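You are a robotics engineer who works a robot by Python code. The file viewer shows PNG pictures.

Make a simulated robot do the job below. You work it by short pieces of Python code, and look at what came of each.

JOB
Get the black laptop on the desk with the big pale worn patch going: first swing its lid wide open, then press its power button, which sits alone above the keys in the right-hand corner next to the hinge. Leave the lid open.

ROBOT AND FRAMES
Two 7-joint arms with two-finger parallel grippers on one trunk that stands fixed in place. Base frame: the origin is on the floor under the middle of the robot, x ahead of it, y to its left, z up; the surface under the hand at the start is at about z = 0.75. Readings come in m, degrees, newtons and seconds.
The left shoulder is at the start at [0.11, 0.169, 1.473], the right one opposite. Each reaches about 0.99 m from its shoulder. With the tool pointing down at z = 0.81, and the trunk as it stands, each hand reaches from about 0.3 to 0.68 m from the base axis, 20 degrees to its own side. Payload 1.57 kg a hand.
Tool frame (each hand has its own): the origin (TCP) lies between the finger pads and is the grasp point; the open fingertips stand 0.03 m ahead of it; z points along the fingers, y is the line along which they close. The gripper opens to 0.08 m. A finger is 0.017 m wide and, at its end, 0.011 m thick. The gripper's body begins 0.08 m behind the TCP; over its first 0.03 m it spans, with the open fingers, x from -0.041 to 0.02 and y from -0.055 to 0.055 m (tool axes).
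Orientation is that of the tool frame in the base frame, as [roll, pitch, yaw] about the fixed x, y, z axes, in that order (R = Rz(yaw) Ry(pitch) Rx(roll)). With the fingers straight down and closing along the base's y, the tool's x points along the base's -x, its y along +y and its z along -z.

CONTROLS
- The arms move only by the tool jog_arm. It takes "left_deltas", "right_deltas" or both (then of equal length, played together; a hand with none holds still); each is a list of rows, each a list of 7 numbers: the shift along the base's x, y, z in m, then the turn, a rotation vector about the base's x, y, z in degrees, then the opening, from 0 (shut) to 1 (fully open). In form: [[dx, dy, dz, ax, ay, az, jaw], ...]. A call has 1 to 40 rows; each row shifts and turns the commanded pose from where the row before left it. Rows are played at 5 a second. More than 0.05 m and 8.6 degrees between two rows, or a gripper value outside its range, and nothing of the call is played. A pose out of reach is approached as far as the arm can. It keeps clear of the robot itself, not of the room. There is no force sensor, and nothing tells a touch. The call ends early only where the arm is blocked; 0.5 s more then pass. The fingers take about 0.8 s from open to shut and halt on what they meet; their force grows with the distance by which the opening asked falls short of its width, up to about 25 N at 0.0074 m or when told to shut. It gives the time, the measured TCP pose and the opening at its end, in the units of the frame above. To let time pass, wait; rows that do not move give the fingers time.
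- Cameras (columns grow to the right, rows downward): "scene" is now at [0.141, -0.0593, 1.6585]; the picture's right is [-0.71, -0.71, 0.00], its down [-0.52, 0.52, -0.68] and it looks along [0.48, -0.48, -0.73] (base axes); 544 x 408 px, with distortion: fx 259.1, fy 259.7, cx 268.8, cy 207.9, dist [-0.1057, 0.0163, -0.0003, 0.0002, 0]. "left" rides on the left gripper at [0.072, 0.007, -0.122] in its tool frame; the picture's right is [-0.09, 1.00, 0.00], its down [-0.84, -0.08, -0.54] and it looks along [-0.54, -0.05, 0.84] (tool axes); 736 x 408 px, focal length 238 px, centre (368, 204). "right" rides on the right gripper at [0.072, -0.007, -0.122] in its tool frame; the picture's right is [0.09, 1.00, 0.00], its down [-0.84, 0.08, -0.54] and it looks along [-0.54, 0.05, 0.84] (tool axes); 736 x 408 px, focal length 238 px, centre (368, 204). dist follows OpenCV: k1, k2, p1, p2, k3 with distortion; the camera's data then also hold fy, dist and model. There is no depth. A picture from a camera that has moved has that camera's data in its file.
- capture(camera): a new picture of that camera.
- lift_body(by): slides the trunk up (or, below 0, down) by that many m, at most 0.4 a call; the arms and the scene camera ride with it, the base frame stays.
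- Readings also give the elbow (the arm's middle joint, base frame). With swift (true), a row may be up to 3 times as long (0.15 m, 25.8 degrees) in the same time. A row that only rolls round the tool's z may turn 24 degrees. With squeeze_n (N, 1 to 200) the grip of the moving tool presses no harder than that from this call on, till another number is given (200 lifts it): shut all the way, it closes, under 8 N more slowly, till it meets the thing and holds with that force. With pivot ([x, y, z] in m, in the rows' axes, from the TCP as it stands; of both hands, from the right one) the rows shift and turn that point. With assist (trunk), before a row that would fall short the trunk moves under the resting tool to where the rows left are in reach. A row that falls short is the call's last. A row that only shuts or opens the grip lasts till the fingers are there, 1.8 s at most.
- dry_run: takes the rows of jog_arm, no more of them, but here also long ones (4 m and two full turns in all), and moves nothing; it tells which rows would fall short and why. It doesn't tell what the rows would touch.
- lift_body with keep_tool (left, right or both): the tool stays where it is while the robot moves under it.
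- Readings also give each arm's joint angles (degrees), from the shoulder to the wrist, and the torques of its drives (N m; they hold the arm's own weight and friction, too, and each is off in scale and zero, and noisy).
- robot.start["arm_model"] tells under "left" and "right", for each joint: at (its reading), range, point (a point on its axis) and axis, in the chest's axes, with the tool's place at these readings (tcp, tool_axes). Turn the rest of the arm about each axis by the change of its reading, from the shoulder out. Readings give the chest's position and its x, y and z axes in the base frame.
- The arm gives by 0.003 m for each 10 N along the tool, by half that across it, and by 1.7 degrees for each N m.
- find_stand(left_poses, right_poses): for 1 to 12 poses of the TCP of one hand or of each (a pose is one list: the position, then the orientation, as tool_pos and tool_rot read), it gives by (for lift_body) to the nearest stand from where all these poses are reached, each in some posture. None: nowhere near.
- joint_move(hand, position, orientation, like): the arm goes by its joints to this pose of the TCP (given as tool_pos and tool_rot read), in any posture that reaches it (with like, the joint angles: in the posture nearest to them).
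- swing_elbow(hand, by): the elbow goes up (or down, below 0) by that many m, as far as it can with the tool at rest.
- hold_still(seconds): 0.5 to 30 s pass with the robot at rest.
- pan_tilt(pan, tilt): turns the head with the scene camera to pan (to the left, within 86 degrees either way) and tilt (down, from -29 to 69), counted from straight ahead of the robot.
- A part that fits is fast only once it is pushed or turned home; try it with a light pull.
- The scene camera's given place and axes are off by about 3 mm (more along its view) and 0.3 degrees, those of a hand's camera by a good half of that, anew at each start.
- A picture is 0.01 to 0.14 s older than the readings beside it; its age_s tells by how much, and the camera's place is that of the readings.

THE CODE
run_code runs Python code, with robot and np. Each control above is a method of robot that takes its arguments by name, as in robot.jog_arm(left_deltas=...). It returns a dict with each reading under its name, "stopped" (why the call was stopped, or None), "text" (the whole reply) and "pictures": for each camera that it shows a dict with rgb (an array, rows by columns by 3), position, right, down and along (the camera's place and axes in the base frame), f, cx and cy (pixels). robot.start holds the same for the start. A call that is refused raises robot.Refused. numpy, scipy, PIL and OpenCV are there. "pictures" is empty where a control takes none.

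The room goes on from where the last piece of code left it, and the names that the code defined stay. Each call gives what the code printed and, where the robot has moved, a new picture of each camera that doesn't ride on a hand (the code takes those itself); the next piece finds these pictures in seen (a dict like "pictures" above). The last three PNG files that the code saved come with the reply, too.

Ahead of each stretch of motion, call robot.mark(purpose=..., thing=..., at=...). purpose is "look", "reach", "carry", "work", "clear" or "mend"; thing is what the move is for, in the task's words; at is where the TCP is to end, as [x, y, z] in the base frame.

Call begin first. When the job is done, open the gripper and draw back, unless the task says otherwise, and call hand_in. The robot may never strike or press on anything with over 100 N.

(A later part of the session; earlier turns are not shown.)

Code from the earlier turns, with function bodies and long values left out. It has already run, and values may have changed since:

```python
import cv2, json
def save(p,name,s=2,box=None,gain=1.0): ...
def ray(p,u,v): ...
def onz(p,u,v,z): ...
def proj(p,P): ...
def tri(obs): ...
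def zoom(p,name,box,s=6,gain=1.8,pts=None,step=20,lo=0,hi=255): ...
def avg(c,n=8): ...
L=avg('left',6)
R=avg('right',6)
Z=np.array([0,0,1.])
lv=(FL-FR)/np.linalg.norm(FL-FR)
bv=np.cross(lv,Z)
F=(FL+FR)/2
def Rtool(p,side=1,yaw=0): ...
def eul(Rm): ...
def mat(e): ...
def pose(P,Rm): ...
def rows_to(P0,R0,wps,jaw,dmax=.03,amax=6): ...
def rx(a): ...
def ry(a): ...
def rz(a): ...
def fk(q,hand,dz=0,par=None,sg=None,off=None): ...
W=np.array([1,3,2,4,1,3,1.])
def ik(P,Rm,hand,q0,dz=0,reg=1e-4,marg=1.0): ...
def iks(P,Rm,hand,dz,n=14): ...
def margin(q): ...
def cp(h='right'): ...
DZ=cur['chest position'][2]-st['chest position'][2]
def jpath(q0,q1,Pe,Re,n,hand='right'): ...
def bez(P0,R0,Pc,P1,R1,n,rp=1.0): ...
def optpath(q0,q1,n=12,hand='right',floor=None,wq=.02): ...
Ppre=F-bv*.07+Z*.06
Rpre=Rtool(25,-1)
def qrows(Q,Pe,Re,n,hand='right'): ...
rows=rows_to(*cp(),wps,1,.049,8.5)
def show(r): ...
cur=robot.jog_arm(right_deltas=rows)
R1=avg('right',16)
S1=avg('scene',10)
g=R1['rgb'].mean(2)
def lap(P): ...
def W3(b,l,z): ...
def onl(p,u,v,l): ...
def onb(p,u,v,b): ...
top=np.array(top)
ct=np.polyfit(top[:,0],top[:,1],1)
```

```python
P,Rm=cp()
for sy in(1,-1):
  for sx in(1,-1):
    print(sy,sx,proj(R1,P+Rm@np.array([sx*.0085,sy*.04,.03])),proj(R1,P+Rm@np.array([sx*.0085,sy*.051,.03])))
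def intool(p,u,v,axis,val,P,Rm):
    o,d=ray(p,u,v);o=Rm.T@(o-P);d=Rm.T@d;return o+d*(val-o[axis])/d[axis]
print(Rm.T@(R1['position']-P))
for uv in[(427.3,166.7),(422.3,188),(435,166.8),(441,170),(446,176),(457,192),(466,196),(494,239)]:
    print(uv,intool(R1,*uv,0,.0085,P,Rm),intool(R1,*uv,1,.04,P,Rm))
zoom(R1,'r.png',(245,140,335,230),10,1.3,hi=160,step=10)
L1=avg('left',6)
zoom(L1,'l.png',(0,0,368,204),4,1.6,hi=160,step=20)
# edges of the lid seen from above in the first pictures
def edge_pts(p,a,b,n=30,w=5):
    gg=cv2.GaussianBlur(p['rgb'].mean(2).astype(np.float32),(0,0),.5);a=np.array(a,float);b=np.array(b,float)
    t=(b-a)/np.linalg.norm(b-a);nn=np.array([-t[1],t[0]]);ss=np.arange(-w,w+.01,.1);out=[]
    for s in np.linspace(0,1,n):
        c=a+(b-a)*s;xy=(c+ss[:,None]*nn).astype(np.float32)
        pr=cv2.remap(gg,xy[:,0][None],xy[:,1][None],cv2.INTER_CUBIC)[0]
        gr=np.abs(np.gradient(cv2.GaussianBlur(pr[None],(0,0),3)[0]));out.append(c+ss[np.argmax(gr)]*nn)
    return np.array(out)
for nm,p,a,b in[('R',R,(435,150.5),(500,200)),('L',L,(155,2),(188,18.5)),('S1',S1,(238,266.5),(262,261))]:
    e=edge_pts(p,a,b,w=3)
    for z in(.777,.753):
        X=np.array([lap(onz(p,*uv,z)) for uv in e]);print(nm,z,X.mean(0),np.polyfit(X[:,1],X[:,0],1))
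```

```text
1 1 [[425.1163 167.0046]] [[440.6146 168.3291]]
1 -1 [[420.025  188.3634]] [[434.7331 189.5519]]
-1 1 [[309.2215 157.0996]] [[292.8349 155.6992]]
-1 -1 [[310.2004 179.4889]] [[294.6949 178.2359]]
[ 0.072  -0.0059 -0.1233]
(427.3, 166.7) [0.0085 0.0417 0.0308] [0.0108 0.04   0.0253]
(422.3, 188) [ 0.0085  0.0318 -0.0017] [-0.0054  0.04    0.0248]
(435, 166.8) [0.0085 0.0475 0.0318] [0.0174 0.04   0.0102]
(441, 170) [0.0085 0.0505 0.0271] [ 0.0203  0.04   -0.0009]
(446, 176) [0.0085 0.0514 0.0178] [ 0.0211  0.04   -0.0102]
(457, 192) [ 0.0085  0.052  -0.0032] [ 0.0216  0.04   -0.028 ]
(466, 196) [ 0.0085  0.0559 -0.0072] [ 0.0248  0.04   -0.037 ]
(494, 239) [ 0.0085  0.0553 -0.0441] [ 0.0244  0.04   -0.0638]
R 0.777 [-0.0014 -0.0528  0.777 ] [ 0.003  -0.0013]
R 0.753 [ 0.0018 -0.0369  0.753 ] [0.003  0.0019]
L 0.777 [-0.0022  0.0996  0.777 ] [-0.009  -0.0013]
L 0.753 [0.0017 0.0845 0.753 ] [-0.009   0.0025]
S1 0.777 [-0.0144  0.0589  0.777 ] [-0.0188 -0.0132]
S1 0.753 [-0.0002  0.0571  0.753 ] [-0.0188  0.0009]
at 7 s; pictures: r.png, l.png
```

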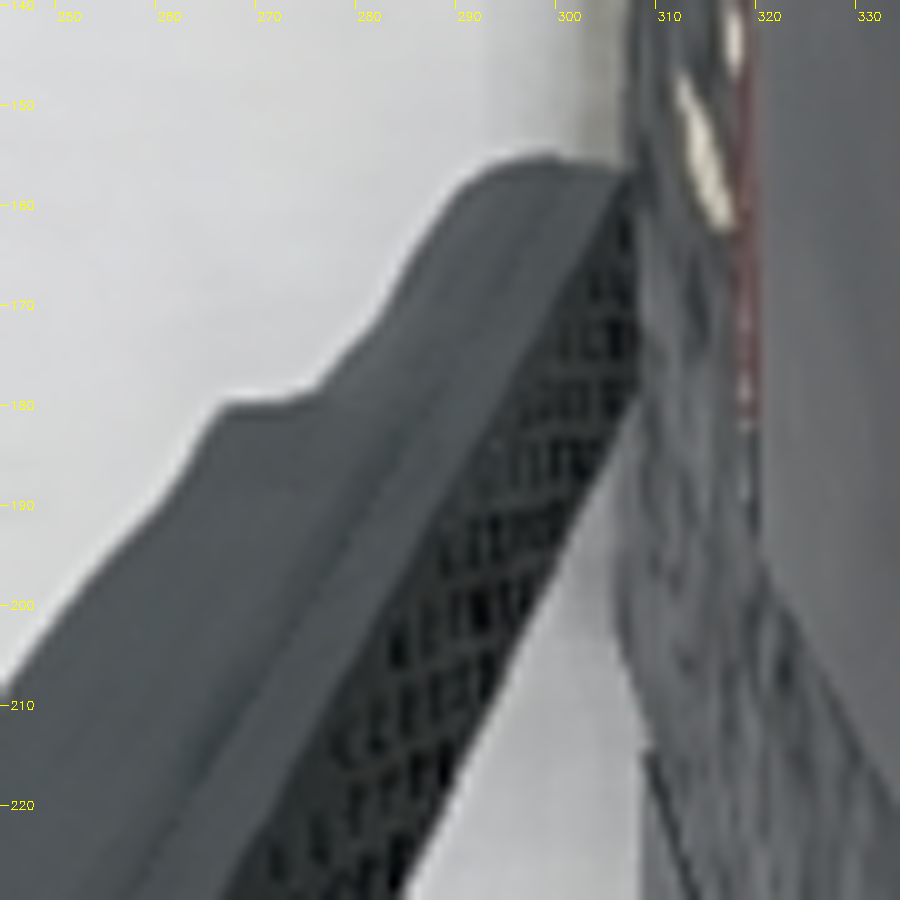

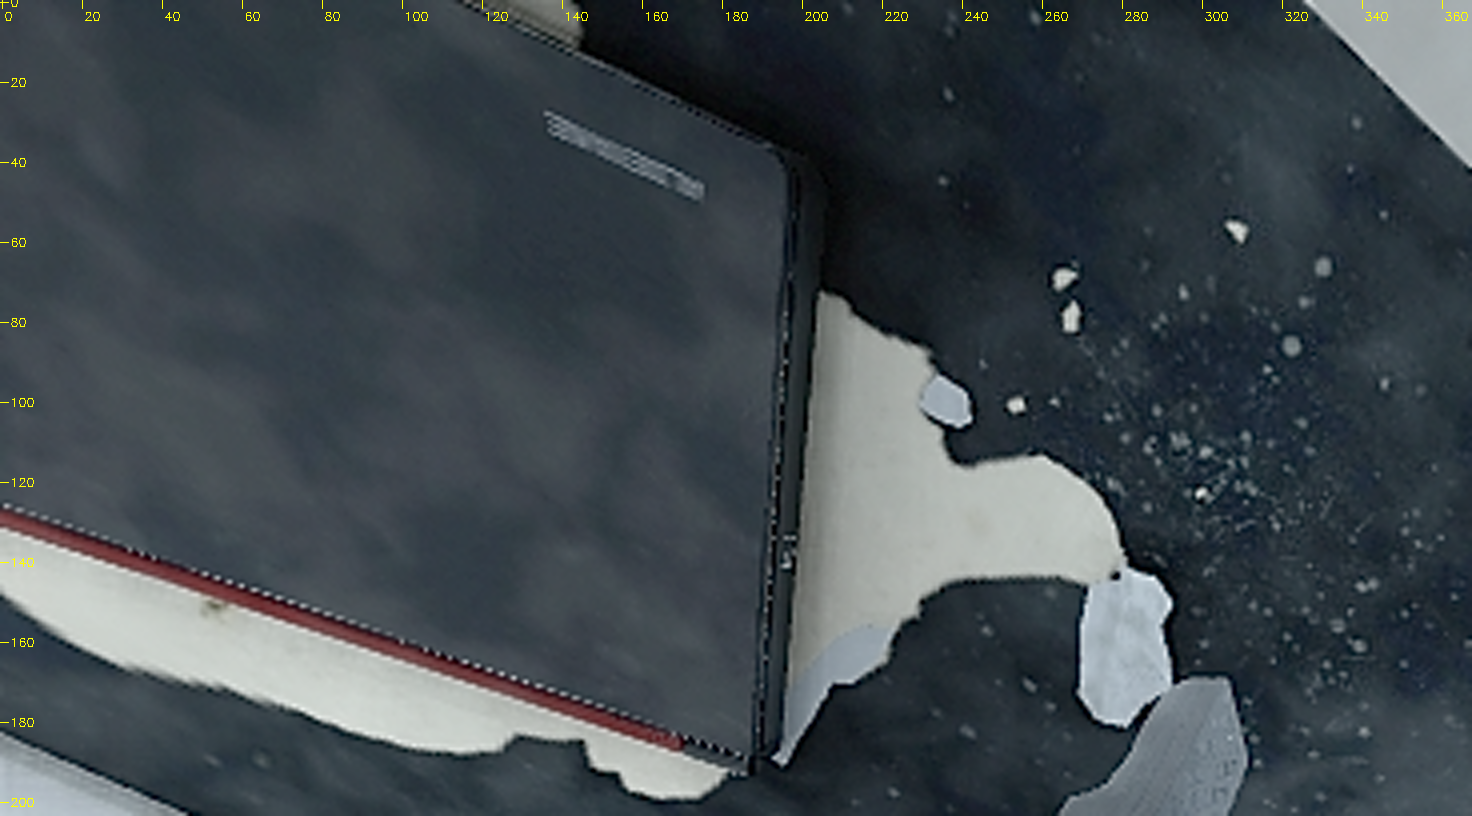

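```python
zoom(L1,'l.png',(110,0,220,70),12,1.3,hi=90,step=10)
zoom(L1,'l2.png',(140,120,220,200),12,1.3,hi=110,step=10)
print(lap(L1['position']))
for nm,obs in [('logoL',[(R1,363.5,261.5),(L1,175,47.5)]),('logoR',[(R1,366,234.5),(L1,135.5,29.5)]),('logoL',[(R,513.5,221),(L1,175,47.5)]),('redL',[(L,203.3,162.5),(L1,170,185.5),(S1,209,215.5),(R1,319.8,182.5)]),('redR',[(L,10.7,92.3),(S1,287.7,200),(R,374.2,218.7)])]:
    X,e=tri(obs);print(nm,lap(X),e)
for uv in[(160,15.5),(180,27)]: print(lap(onz(L1,*uv,.777)))
for uv in[(20,132),(100,159.5),(160,179.5)]: print(lap(onz(L1,*uv,.777)))
for uv in[(20,135),(100,162.5),(160,182.5)]: print(lap(onz(L1,*uv,.773)))
```

```text
[-0.0791  0.3993  1.1497]
logoL [0.0221 0.1685 0.7768] [array([0.3, 0.3]), array([-0.4,  0.2])]
logoR [0.0229 0.1218 0.7765] [array([0.8, 0.7]), array([-1. ,  0.5])]
logoL [0.022  0.1669 0.7735] [array([-0.1,  0.1]), array([ 0. , -0.4])]
redL [0.248  0.1656 0.777 ] [array([1.1, 0.8]), array([0.3, 0.3]), array([ 1.4, -0.1]), array([-0.2,  1.5])]
redR [ 0.2492 -0.1656  0.7742] [array([1.4, 0.5]), array([0.8, 0.3]), array([0.2, 1. ])]
[-0.0067  0.1516  0.777 ]
[-0.0046  0.1743  0.777 ]
[ 0.2414 -0.0471  0.777 ]
[0.2424 0.0595 0.777 ]
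[0.2419 0.1493 0.777 ]
[ 0.2507 -0.0533  0.773 ]
[0.252  0.0551 0.773 ]
[0.2518 0.1465 0.773 ]
at 7 s; pictures: l.png, l2.png
```

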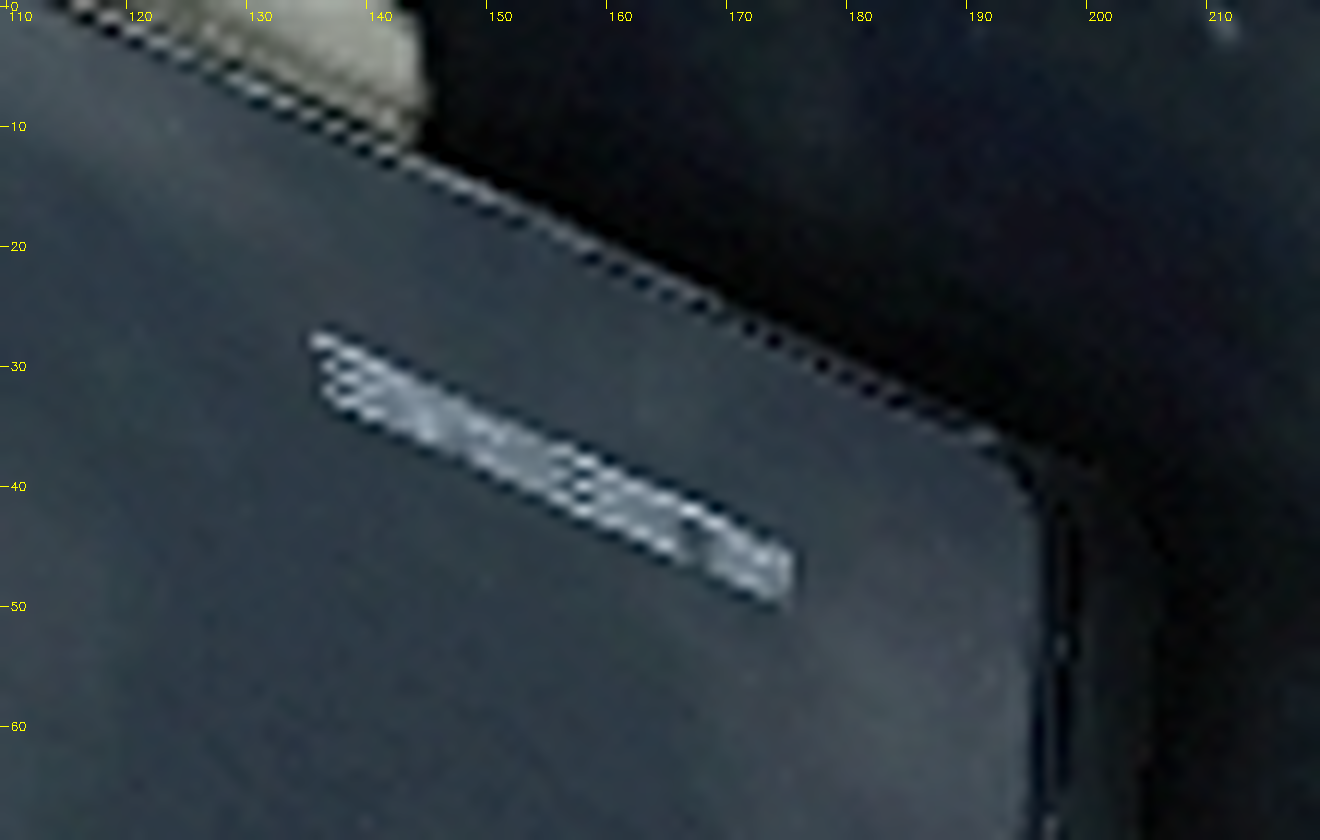

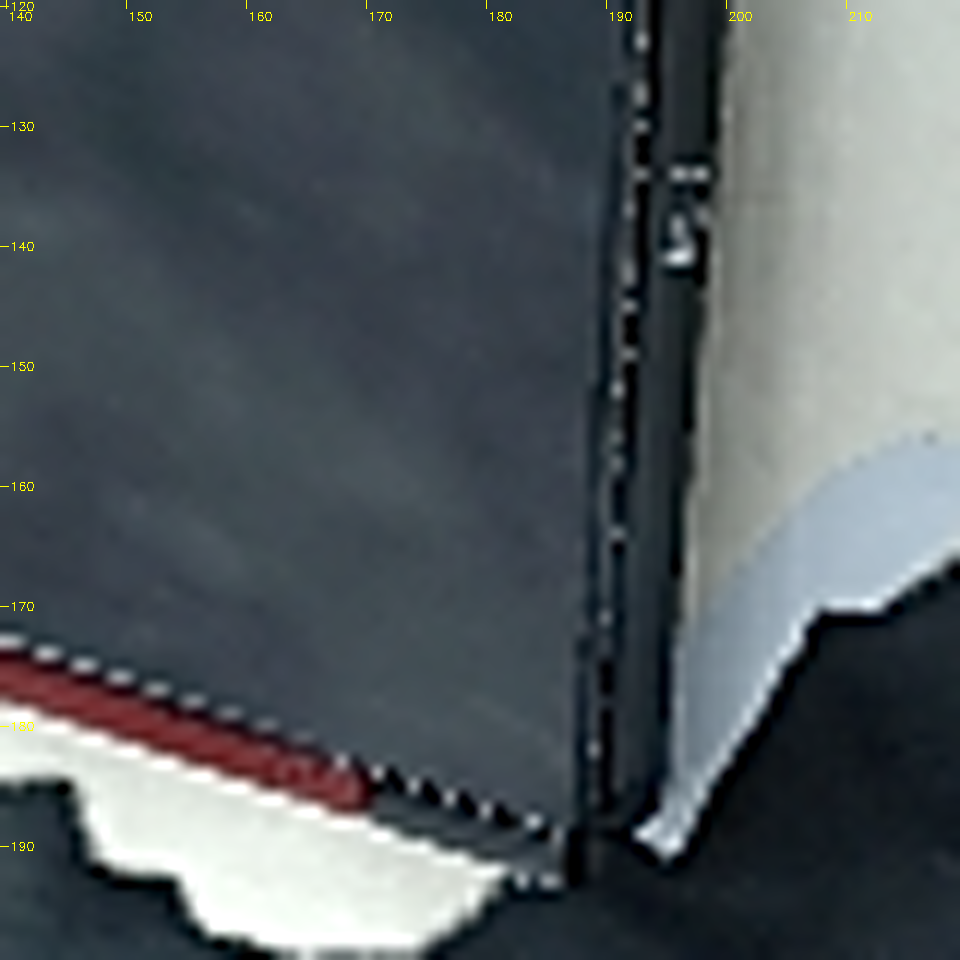

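```python
T=np.array([0,.0415,.0305])
def tcp_for(b,l,z,Rm): return W3(b,l,z)-Rm@T
def tip():
    P,Rm=cp();return lap(P+Rm@T)
print(tip())
Rl=Rtool(25,-1)
cmdP,cmdR=Ppre.copy(),Rpre.copy()
tgt=tcp_for(-.007,-.001,.768,Rl)
rows=rows_to(*cp(),[(tgt,Rl)],1,.008)
print(len(rows),robot.dry_run(right_deltas=rows)['text'])
robot.mark(purpose='reach',thing='laptop lid',at=tgt.tolist())
cur=robot.jog_arm(right_deltas=rows);show(cur);print(tip())
R2=avg('right',16)
zoom(R2,'r.png',(0,0,736,408),2,1.8,step=50)
zoom(R2,'r2.png',(380,90,480,240),8,1.3,hi=50,step=10)
```

```text
[-0.0614 -0.0013  0.7816]
8 every row is in reach
{'stopped': None, 't': 9.2, 'right_tool_pos': [0.4774, -0.3888, 0.818], 'right_tool_rot': [-115.2, 0.3, -119.9], 'right_opening': 0.0799, 'right_joint angles': [20.9, -8.3, 18.6, 31.4, -9.1, -13.7, -41.7], 'right_joint torques': [-0.72, 3.72, 1.98, 3.35, -1.1, 0.67, -0.02], 'right_elbow': [0.0875, -0.2597, 0.9262], 'chest position': [0.0028, -0.0008, 1.29]}
[-0.0073  0.0008  0.7675]
at 9 s; pictures: scene, r.png, r2.png
```

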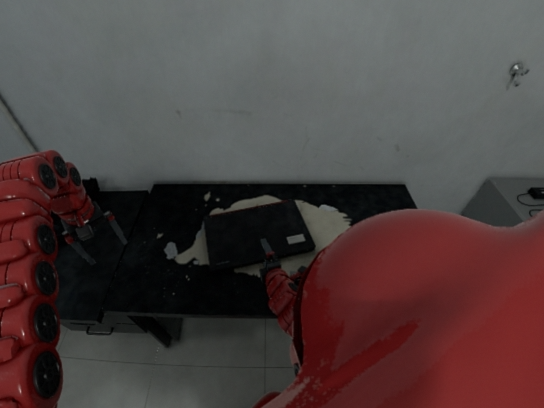

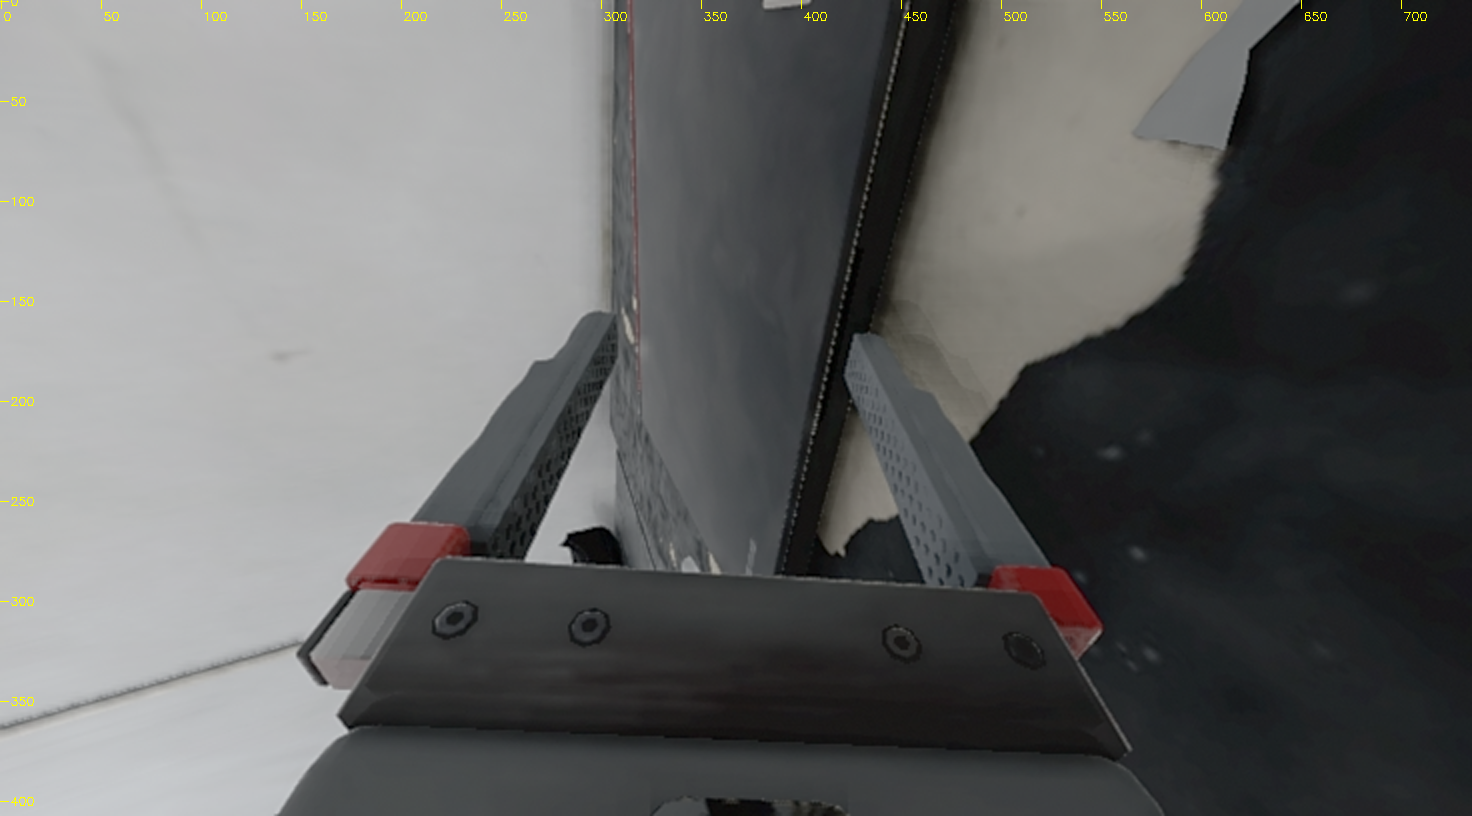

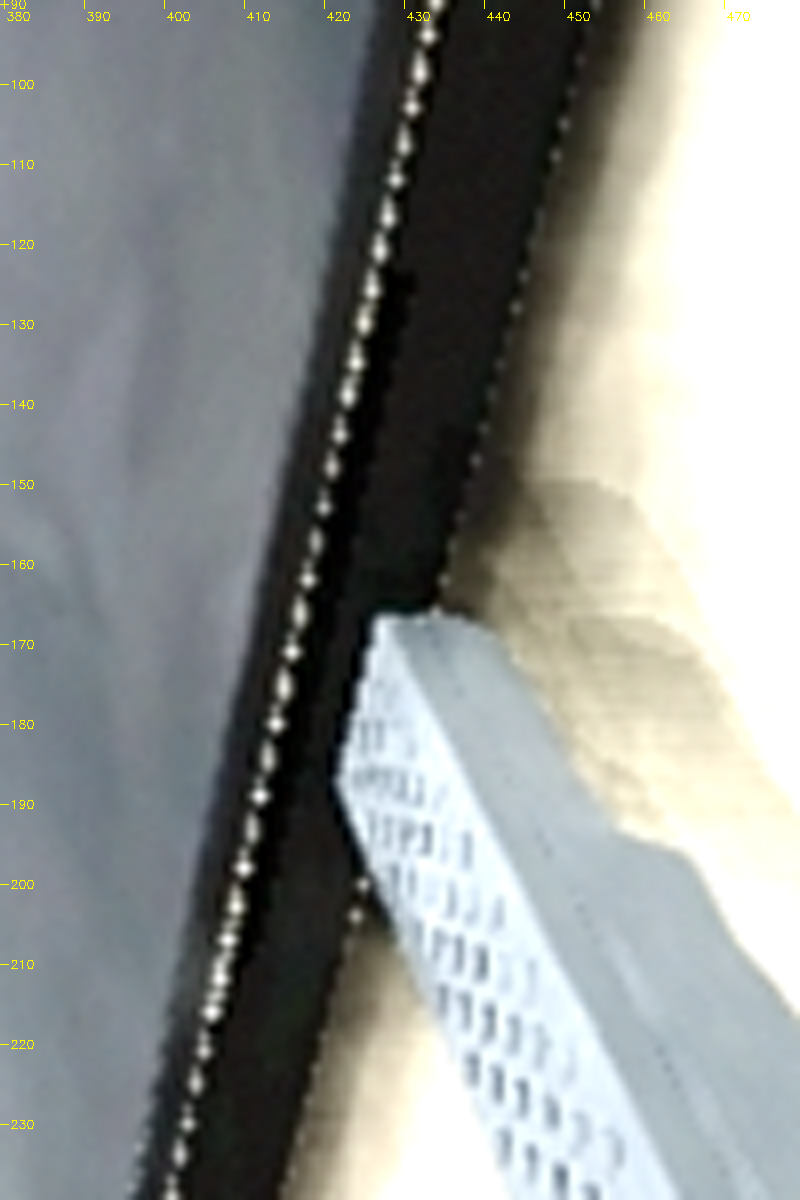

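```python
def line2d(p,u,v):
    o,d=ray(p,u,v);return np.array([(o-F)@bv,o[2]]),np.array([d@bv,d[2]])
def isect(a,b):
    t=np.linalg.solve(np.c_[a[1],-b[1]],b[0]-a[0]);return a[0]+a[1]*t[0]
g2=R2['rgb'].mean(2)
top=[]
for v in range(60,240,4):
    u0=int(425.8-(v-90)*.205);seg=g2[v,u0-4:u0+5];hi_=seg[:2].mean();lo_=seg[-3:].min()
    top.append((v,u0-4+np.sum(np.clip((seg-lo_)/(hi_-lo_),0,1)[:7])-.5))
top=np.array(top);ct2=np.polyfit(top[:,0],top[:,1],1)
v=176;v1=148
for nm,u2,u1 in[('top',np.polyval(ct2,v),np.polyval(ct,v1)),('hl',415-.0,417.8-v1*.1603),('notchbot',419.3,398),('bot',430.6,437.3-v1*.1925)]:
    print(nm,u2,isect(line2d(R2,u2,v),line2d(R1,u1,v1)),[lap(onb(R2,u2,v,b))[2].round(4) for b in(-.002,0,.002,.004)])
print('tip',[lap(onb(R2,425,v,b))[2].round(4) for b in(-.0073,)],lap(R2['position']))
print(lap(tri([(R1,487,64),(R2,566,67)])[0]),lap(tri([(R,475,150),(R2,566,67)])[0]))
print(lap(tri([(R2,376,269.5),(R,503.5,214.3)])[0]),lap(tri([(R2,376,269.5),(L1,135.5,29.5)])[0]))
```

```text
top 408.9645426407735 [0.0097 0.7705] [np.float64(0.7798), np.float64(0.7782), np.float64(0.7766), np.float64(0.775)]
hl 415.0 [0.0085 0.7656] [np.float64(0.7744), np.float64(0.7727), np.float64(0.7711), np.float64(0.7694)]
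notchbot 419.3 [0.0098 0.7602] [np.float64(0.7705), np.float64(0.7687), np.float64(0.767), np.float64(0.7652)]
bot 430.6 [0.0151 0.7433] [np.float64(0.7597), np.float64(0.7578), np.float64(0.7559), np.float64(0.7539)]
tip [np.float64(0.7699)] [-0.1249 -0.0718  0.8773]
[-0.0518 -0.0735  0.7444] [-0.0566 -0.0743  0.75  ]
[0.0213 0.1196 0.7795] [0.0219 0.124  0.7786]
at 9 s; pictures: none, as the robot has not moved
```

```python
def dmove(lst,jaw=1,**kw):
    global cur
    rows=[[float(x) for x in bv*a[0]+lv*a[1]+Z*a[2]]+[0,0,0,jaw] for a in lst]
    cur=robot.jog_arm(right_deltas=rows,**kw);show(cur);print('tip',tip())
robot.mark(purpose='reach',thing='laptop lid',at=(cp()[0]+bv*.010).tolist())
dmove([(.004,0,0),(.003,0,0),(.002,0,0),(.001,0,0)])
R3=avg('right',16)
zoom(R3,'r2.png',(380,90,480,240),8,1.3,hi=50,step=10)
L3=avg('left',4)
def shift(a,b,box):
    A=a['rgb'].mean(2)[box[1]:box[3],box[0]:box[2]].astype(np.float32);B=b['rgb'].mean(2)[box[1]:box[3],box[0]:box[2]].astype(np.float32)
    w=np.eye(2,3,dtype=np.float32)
    try: return cv2.findTransformECC(A,B,w,cv2.MOTION_TRANSLATION,(3,100,1e-6))[1][:,2]
    except Exception as e: return None
print('logo shift',shift(L1,L3,(128,24,182,56)),'desk',shift(L1,L3,(225,60,300,185)))
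```

```text
{'stopped': None, 't': 10.1, 'right_tool_pos': [0.4843, -0.3949, 0.8189], 'right_tool_rot': [-115.6, 0.1, -119.9], 'right_opening': 0.0799, 'right_joint angles': [20.4, -7.7, 19.1, 31.0, -7.6, -13.9, -41.7], 'right_joint torques': [-0.71, 11.37, 2.65, 6.79, -1.76, 3.21, 0.03], 'right_elbow': [0.0934, -0.2721, 0.926], 'chest position': [0.0025, -0.0007, 1.29]}
tip [ 0.0014 -0.0013  0.7683]
logo shift [0.3134 0.0627] desk [ 0.0494 -0.0313]
at 10 s; pictures: scene, r2.png
```

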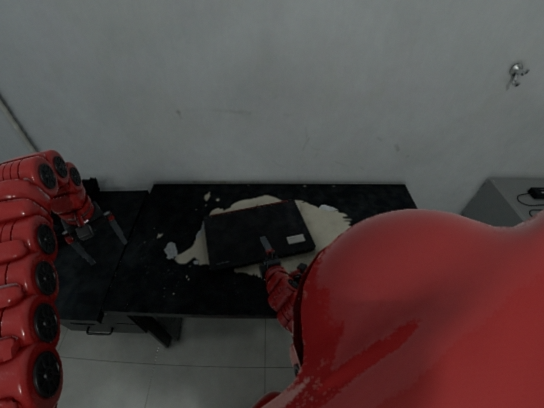

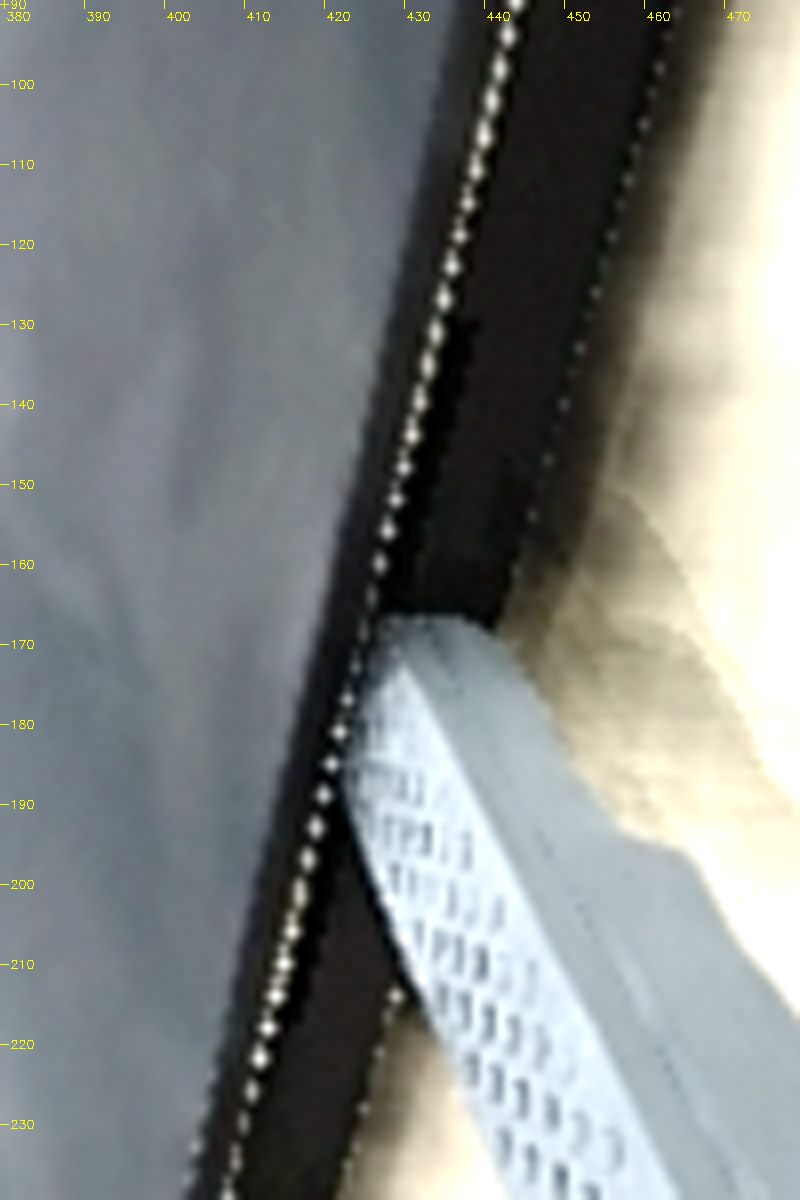

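```python
robot.mark(purpose='work',thing='laptop lid',at=(cp()[0]+Z*.008).tolist())
dmove([(0,0,.002)]*4)
R4=avg('right',12)
zoom(R4,'r2.png',(380,90,480,240),8,1.3,hi=50,step=10)
L4=avg('left',4)
print('logo shift',shift(L1,L4,(128,24,182,56)),'desk',shift(L1,L4,(225,60,300,185)))
zoom(L4,'l.png',(100,0,260,200),6,1.5,hi=110,step=20)
```

```text
{'stopped': None, 't': 11.3, 'right_tool_pos': [0.484, -0.3955, 0.8263], 'right_tool_rot': [-116.2, 0.2, -120.0], 'right_opening': 0.0799, 'right_joint angles': [21.4, -7.6, 20.5, 31.6, -5.1, -14.7, -41.6], 'right_joint torques': [-0.36, 19.15, 3.81, 11.58, -2.54, 6.22, 0.14], 'right_elbow': [0.0914, -0.2764, 0.9322], 'chest position': [0.0025, -0.0008, 1.29]}
tip [ 0.0009 -0.0019  0.7756]
logo shift [-3.3654  0.0384] desk [ 0.1734 -0.0025]
at 11 s; pictures: scene, r2.png, l.png
```

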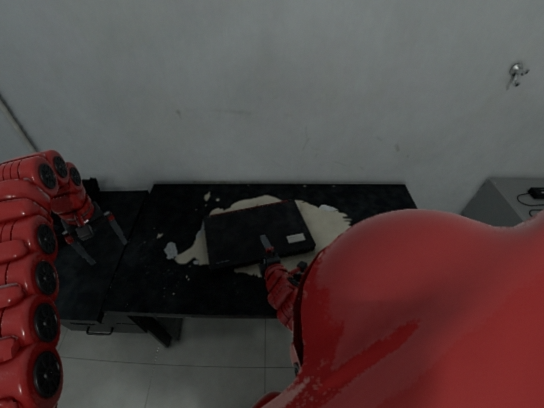

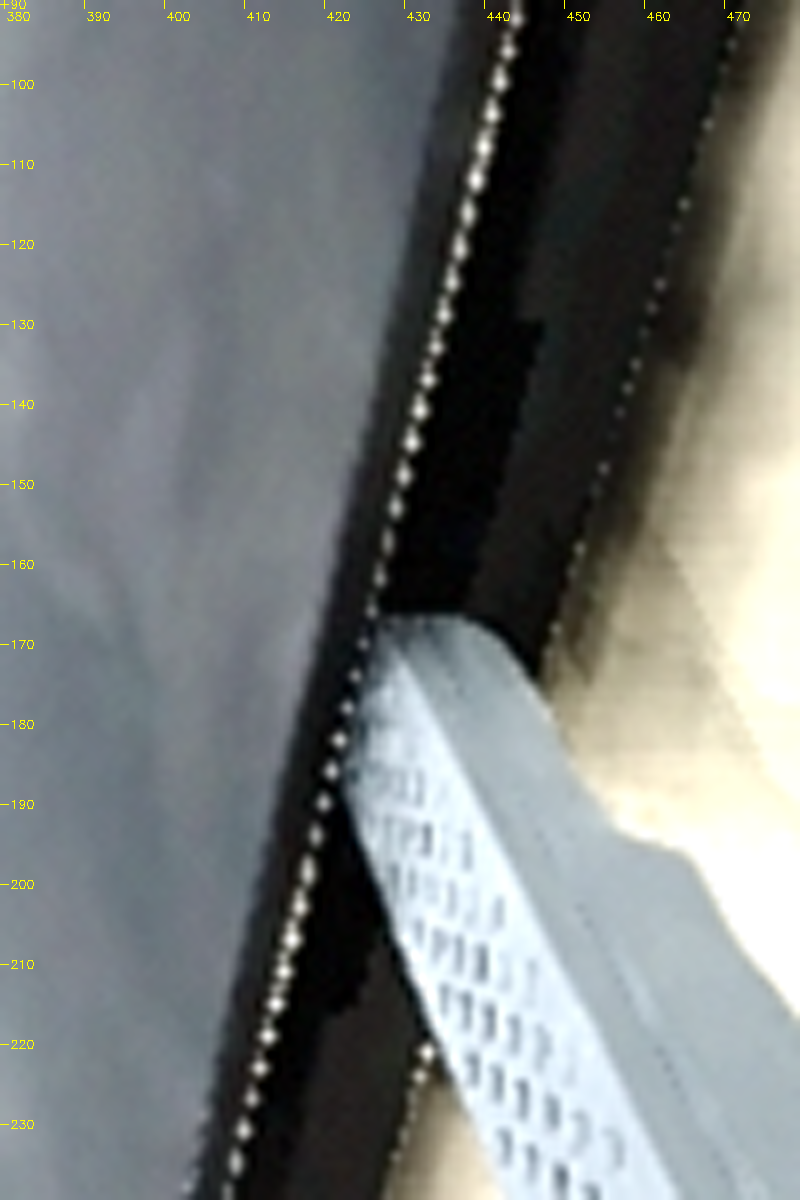

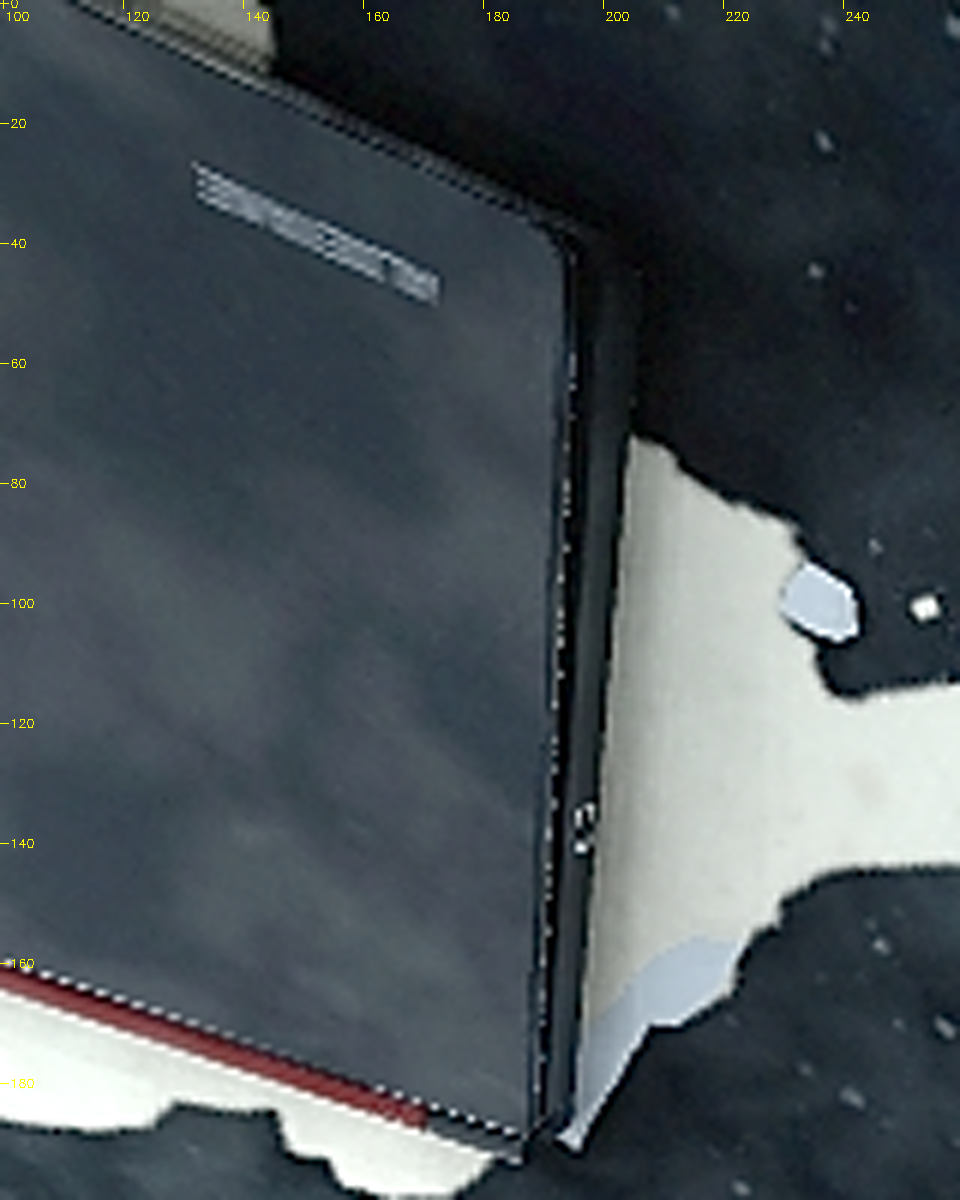

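```python
def jac(q,hand='right'):
    J=[]
    for i in range(7):
        d=np.zeros(7);d[i]=.01
        a=fk(q+d,hand,DZ);b=fk(q-d,hand,DZ)
        J.append(((a[0]+a[1]@T)-(b[0]+b[1]@T))/np.radians(.02))
    return np.array(J)
tau0=np.array([-0.72,3.72,1.98,3.35,-1.1,0.67,-0.02])
for tau in([-0.71,11.37,2.65,6.79,-1.76,3.21,0.03],cur['right_joint torques']):
    J=jac(np.array(cur['right_joint angles']));dt=np.array(tau)-tau0
    for nm,JJ in(('gen',J),('per',J/W[:,None])):
        f,res,_,_=np.linalg.lstsq(JJ,dt,rcond=None);print(nm,f@bv,f@lv,f[2],dt-JJ@f)
```

```text
gen 4.622046428579004 0.2520349928058648 1.0687038258604604 [ 0.1603 -0.0943  0.2234 -0.1244 -0.1469  0.5014  0.0396]
per 10.908571915587595 1.0083661216082191 5.659908100308263 [ 0.5492  0.118  -0.0012  0.0444  0.9009  0.2956  0.0084]
gen 7.571492023788928 -0.015662388269100058 4.029217467144907 [ 0.4152 -0.2444  0.7434 -0.3226 -0.2204  1.304   0.1609]
per 16.702590726362548 1.510113386822911 16.805424369419523 [1.1705 0.238  0.318  0.073  2.0475 0.6993 0.0979]
at 11 s; pictures: none, as the robot has not moved
```

```python
H=np.array([.247,.773])
def arc(th,r0=np.array([.001-.247,.7685-.773])):
    c,s=np.cos(np.radians(th)),np.sin(np.radians(th))
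    return H+np.array([c*r0[0]+s*r0[1],-s*r0[0]+c*r0[1]])
ths=np.array([1.7,2.7,4,5.5,7,8.2,9]);A=np.array([arc(t) for t in ths]);dA=np.diff(A,axis=0);print(A)
robot.mark(purpose='work',thing='laptop lid',at=(cp()[0]+bv*dA[:,0].sum()+Z*dA[:,1].sum()).tolist())
dmove([(a[0],0,a[1]) for a in dA])
def force():
    J=jac(np.array(cur['right_joint angles']));f=np.linalg.lstsq(J,np.array(cur['right_joint torques'])-tau0,rcond=None)[0];return np.array([f@bv,f@lv,f[2]])
print(force())
R5=avg('right',8)
zoom(R5,'r2.png',(380,90,520,240),7,1.3,hi=50,step=10)
L5=avg('left',4)
zoom(L5,'l.png',(60,0,260,200),5,1.5,hi=110,step=20)
```

```text
[[0.001  0.7758]
 [0.0011 0.7801]
 [0.0013 0.7857]
 [0.0017 0.7921]
 [0.0023 0.7985]
 [0.0029 0.8036]
 [0.0033 0.807 ]]
{'stopped': None, 't': 12.8, 'right_tool_pos': [0.4871, -0.395, 0.8575], 'right_tool_rot': [-116.2, 0.1, -119.8], 'right_opening': 0.0799, 'right_joint angles': [27.0, -7.1, 24.4, 33.7, 2.3, -16.5, -41.6], 'right_joint torques': [-0.1, 17.24, 1.86, 7.62, -2.97, 4.9, 0.08], 'right_elbow': [0.0973, -0.2857, 0.9483], 'chest position': [0.0025, -0.0005, 1.29]}
tip [0.0034 0.0001 0.8068]
[ 8.0132 -0.3557  2.6276]
at 13 s; pictures: scene, r2.png, l.png
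```

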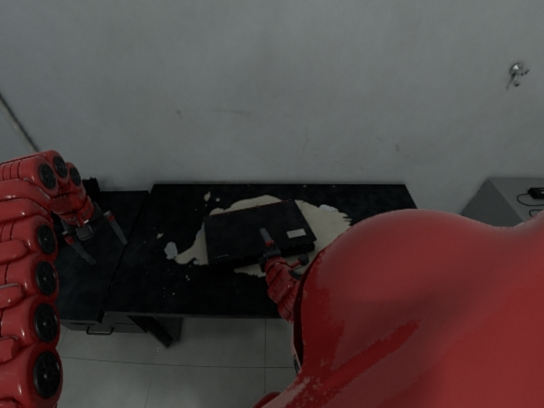

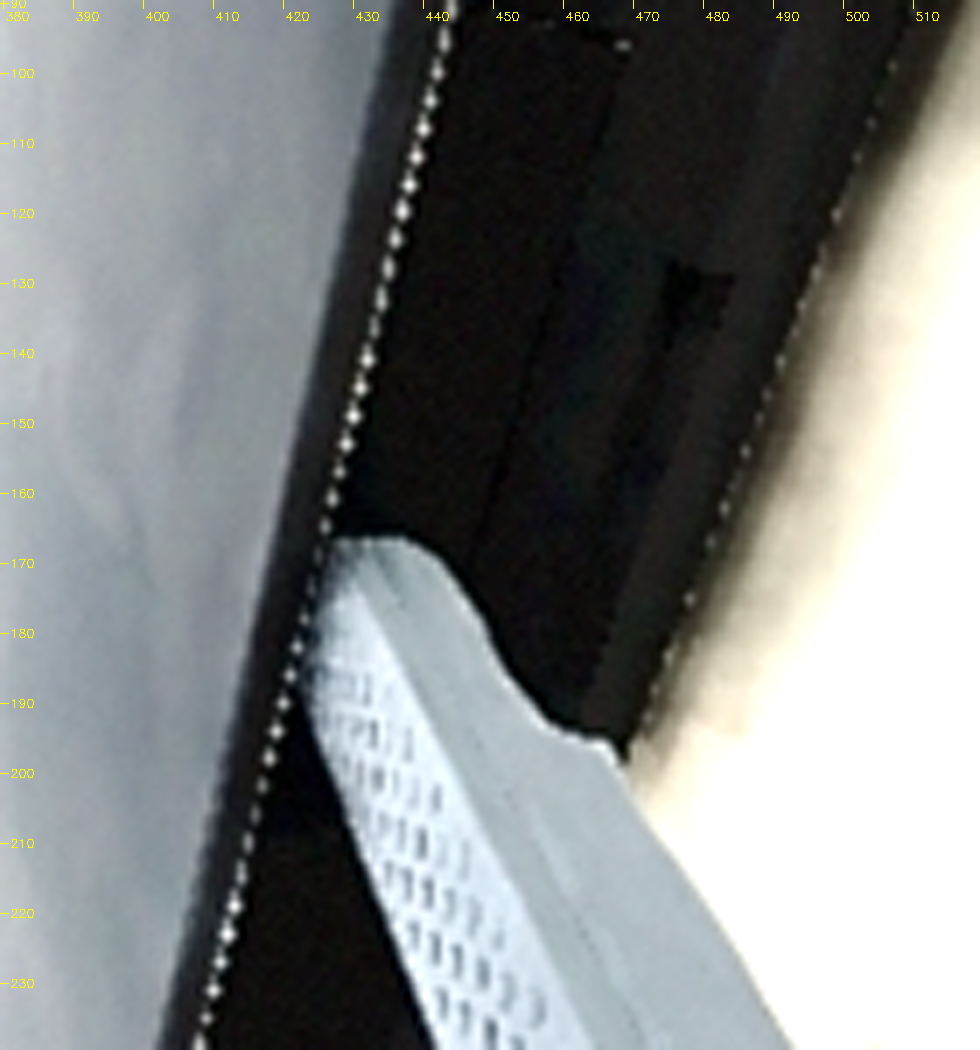

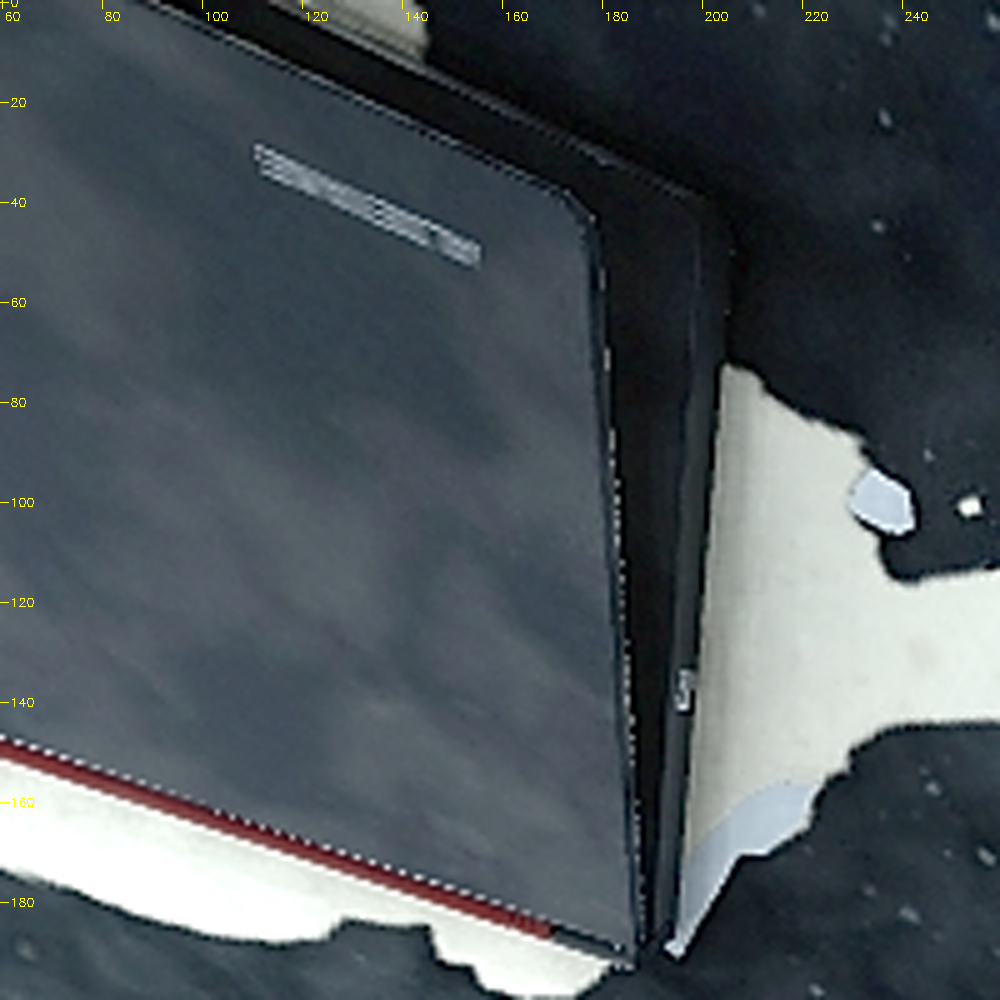

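```python
def arc_wps(ths,ins,pit,l=0.0):
    out=[]
    for t,i,p in zip(ths,ins,pit):
        a=arc(t,np.array([.001-.247+i,.7685-.773]));Rm=Rtool(p,-1)
        out.append((tcp_for(a[0],l,a[1],Rm),Rm))
    return out
def rel_rows(wps,jaw=1):
    return rows_to(wps[0][0],wps[0][1],wps[1:],jaw,.049,8.5)
ths=np.arange(9,114,4.)
for pf in(25,15,5):
    pit=np.interp(ths,[9,45,200],[25,pf,pf]);ins=np.interp(ths,[9,30,50],[0,.003,.012])
    wps=arc_wps(ths,ins,pit)
    print(pf,robot.dry_run(right_deltas=rel_rows(wps))['text'])
    q=np.array(cur['right_joint angles'])
    for t,(P,Rm) in list(zip(ths,wps))[::3]:
        q,e=ik(P,Rm,'right',q,DZ);print('  ',t,np.round(q),round(e,4))
```

```text
25 every row is in reach
   9.0 [ 26.  -7.  24.  33.  -0. -16. -41.] 0.0
   21.0 [ 34.  -5.  26.  36.  11. -19. -46.] 0.0
   33.0 [ 33.  -3.   3.  36.   4. -24. -86.] 0.0025
   45.0 [ 32.   0.   3.  36.   5. -27. -86.] 0.0
   57.0 [ 32.   4.   3.  35.   5. -28. -86.] 0.0
   69.0 [ 31.   7.   3.  32.   5. -28. -86.] 0.0
   81.0 [ 30.  10.   3.  29.   5. -27. -87.] 0.0
   93.0 [ 29.  13.   3.  25.   4. -24. -88.] 0.0
   105.0 [ 28.  16.   2.  20.   4. -21. -90.] 0.0
15 every row is in reach
   9.0 [ 26.  -7.  24.  33.  -0. -16. -41.] 0.0
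   21.0 [ 32.  -6.  25.  35.   4. -17. -43.] 0.0
   33.0 [ 34.  -4.  25.  36.   8. -18. -45.] 0.0
   45.0 [ 32.  -2.  25.  35.   9. -19. -45.] 0.0
   57.0 [ 29.   1.  26.  34.  15. -20. -48.] 0.0
   69.0 [ 24.   4.  26.  32.  19. -20. -51.] 0.0
   81.0 [ 17.   7.  25.  28.  21. -19. -57.] 0.0
   93.0 [ 12.   9.  23.  24.  21. -17. -66.] 0.0
   105.0 [ 10.  13.  20.  19.  20. -14. -77.] 0.0
5 every row is in reach
   9.0 [ 26.  -7.  24.  33.  -0. -16. -41.] 0.0
   21.0 [ 30.  -7.  24.  35.  -3. -16. -40.] 0.0
   33.0 [ 30.  -6.  23.  35.  -7. -15. -39.] 0.0
   45.0 [ 27.  -5.  21.  33. -13. -13. -37.] 0.0
   57.0 [ 25.  -2.  23.  33.  -5. -15. -40.] 0.0
   69.0 [ 21.   1.  24.  31.   1. -15. -43.] 0.0
   81.0 [ 16.   4.  24.  27.   5. -14. -47.] 0.0
   93.0 [ 10.   7.  23.  23.   8. -12. -54.] 0.0
   105.0 [  7.  11.  21.  18.  11.  -8. -66.] 0.0
at 13 s; pictures: scene
```

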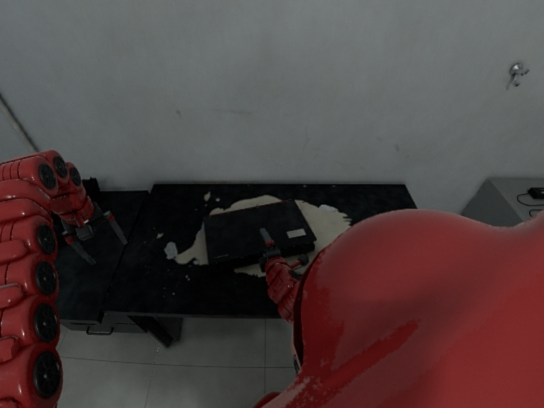

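```python
ths=np.array([9,10.2,12.2,14.7,17.2,19.7,22.2,24.4,26,27]);pit=np.interp(ths,[9,27],[25,13]);ins=np.interp(ths,[9,27],[0,.002])
wps=arc_wps(ths,ins,pit);rows=rel_rows(wps)
robot.mark(purpose='work',thing='laptop lid',at=wps[-1][0].tolist())
cur=robot.jog_arm(right_deltas=rows);show(cur);print(tip(),arc(27,np.array([.003-.247,.7685-.773])),force())
R6=avg('right',8)
zoom(R6,'r2.png',(380,110,500,240),8,1.3,hi=70,step=10)
zoom(R6,'r.png',(0,0,736,408),2,1.9,step=50)
L6=avg('left',4)
zoom(L6,'l.png',(0,0,260,200),5,1.5,hi=110,step=20)
```

```text
{'stopped': None, 't': 15.1, 'right_tool_pos': [0.5008, -0.4041, 0.9266], 'right_tool_rot': [-104.0, -0.3, -120.3], 'right_opening': 0.0799, 'right_joint angles': [29.6, -7.0, 21.5, 34.7, -7.6, -14.8, -41.8], 'right_joint torques': [-0.14, 14.08, 1.37, 6.83, -2.18, 3.77, 0.03], 'right_elbow': [0.1005, -0.2717, 0.9487], 'chest position': [0.0025, -0.0007, 1.2896]}
[ 0.0303 -0.0015  0.879 ] [0.0276 0.8798] [ 6.7929 -0.307   2.274 ]
at 15 s; pictures: scene, r2.png, r.png, l.png
```

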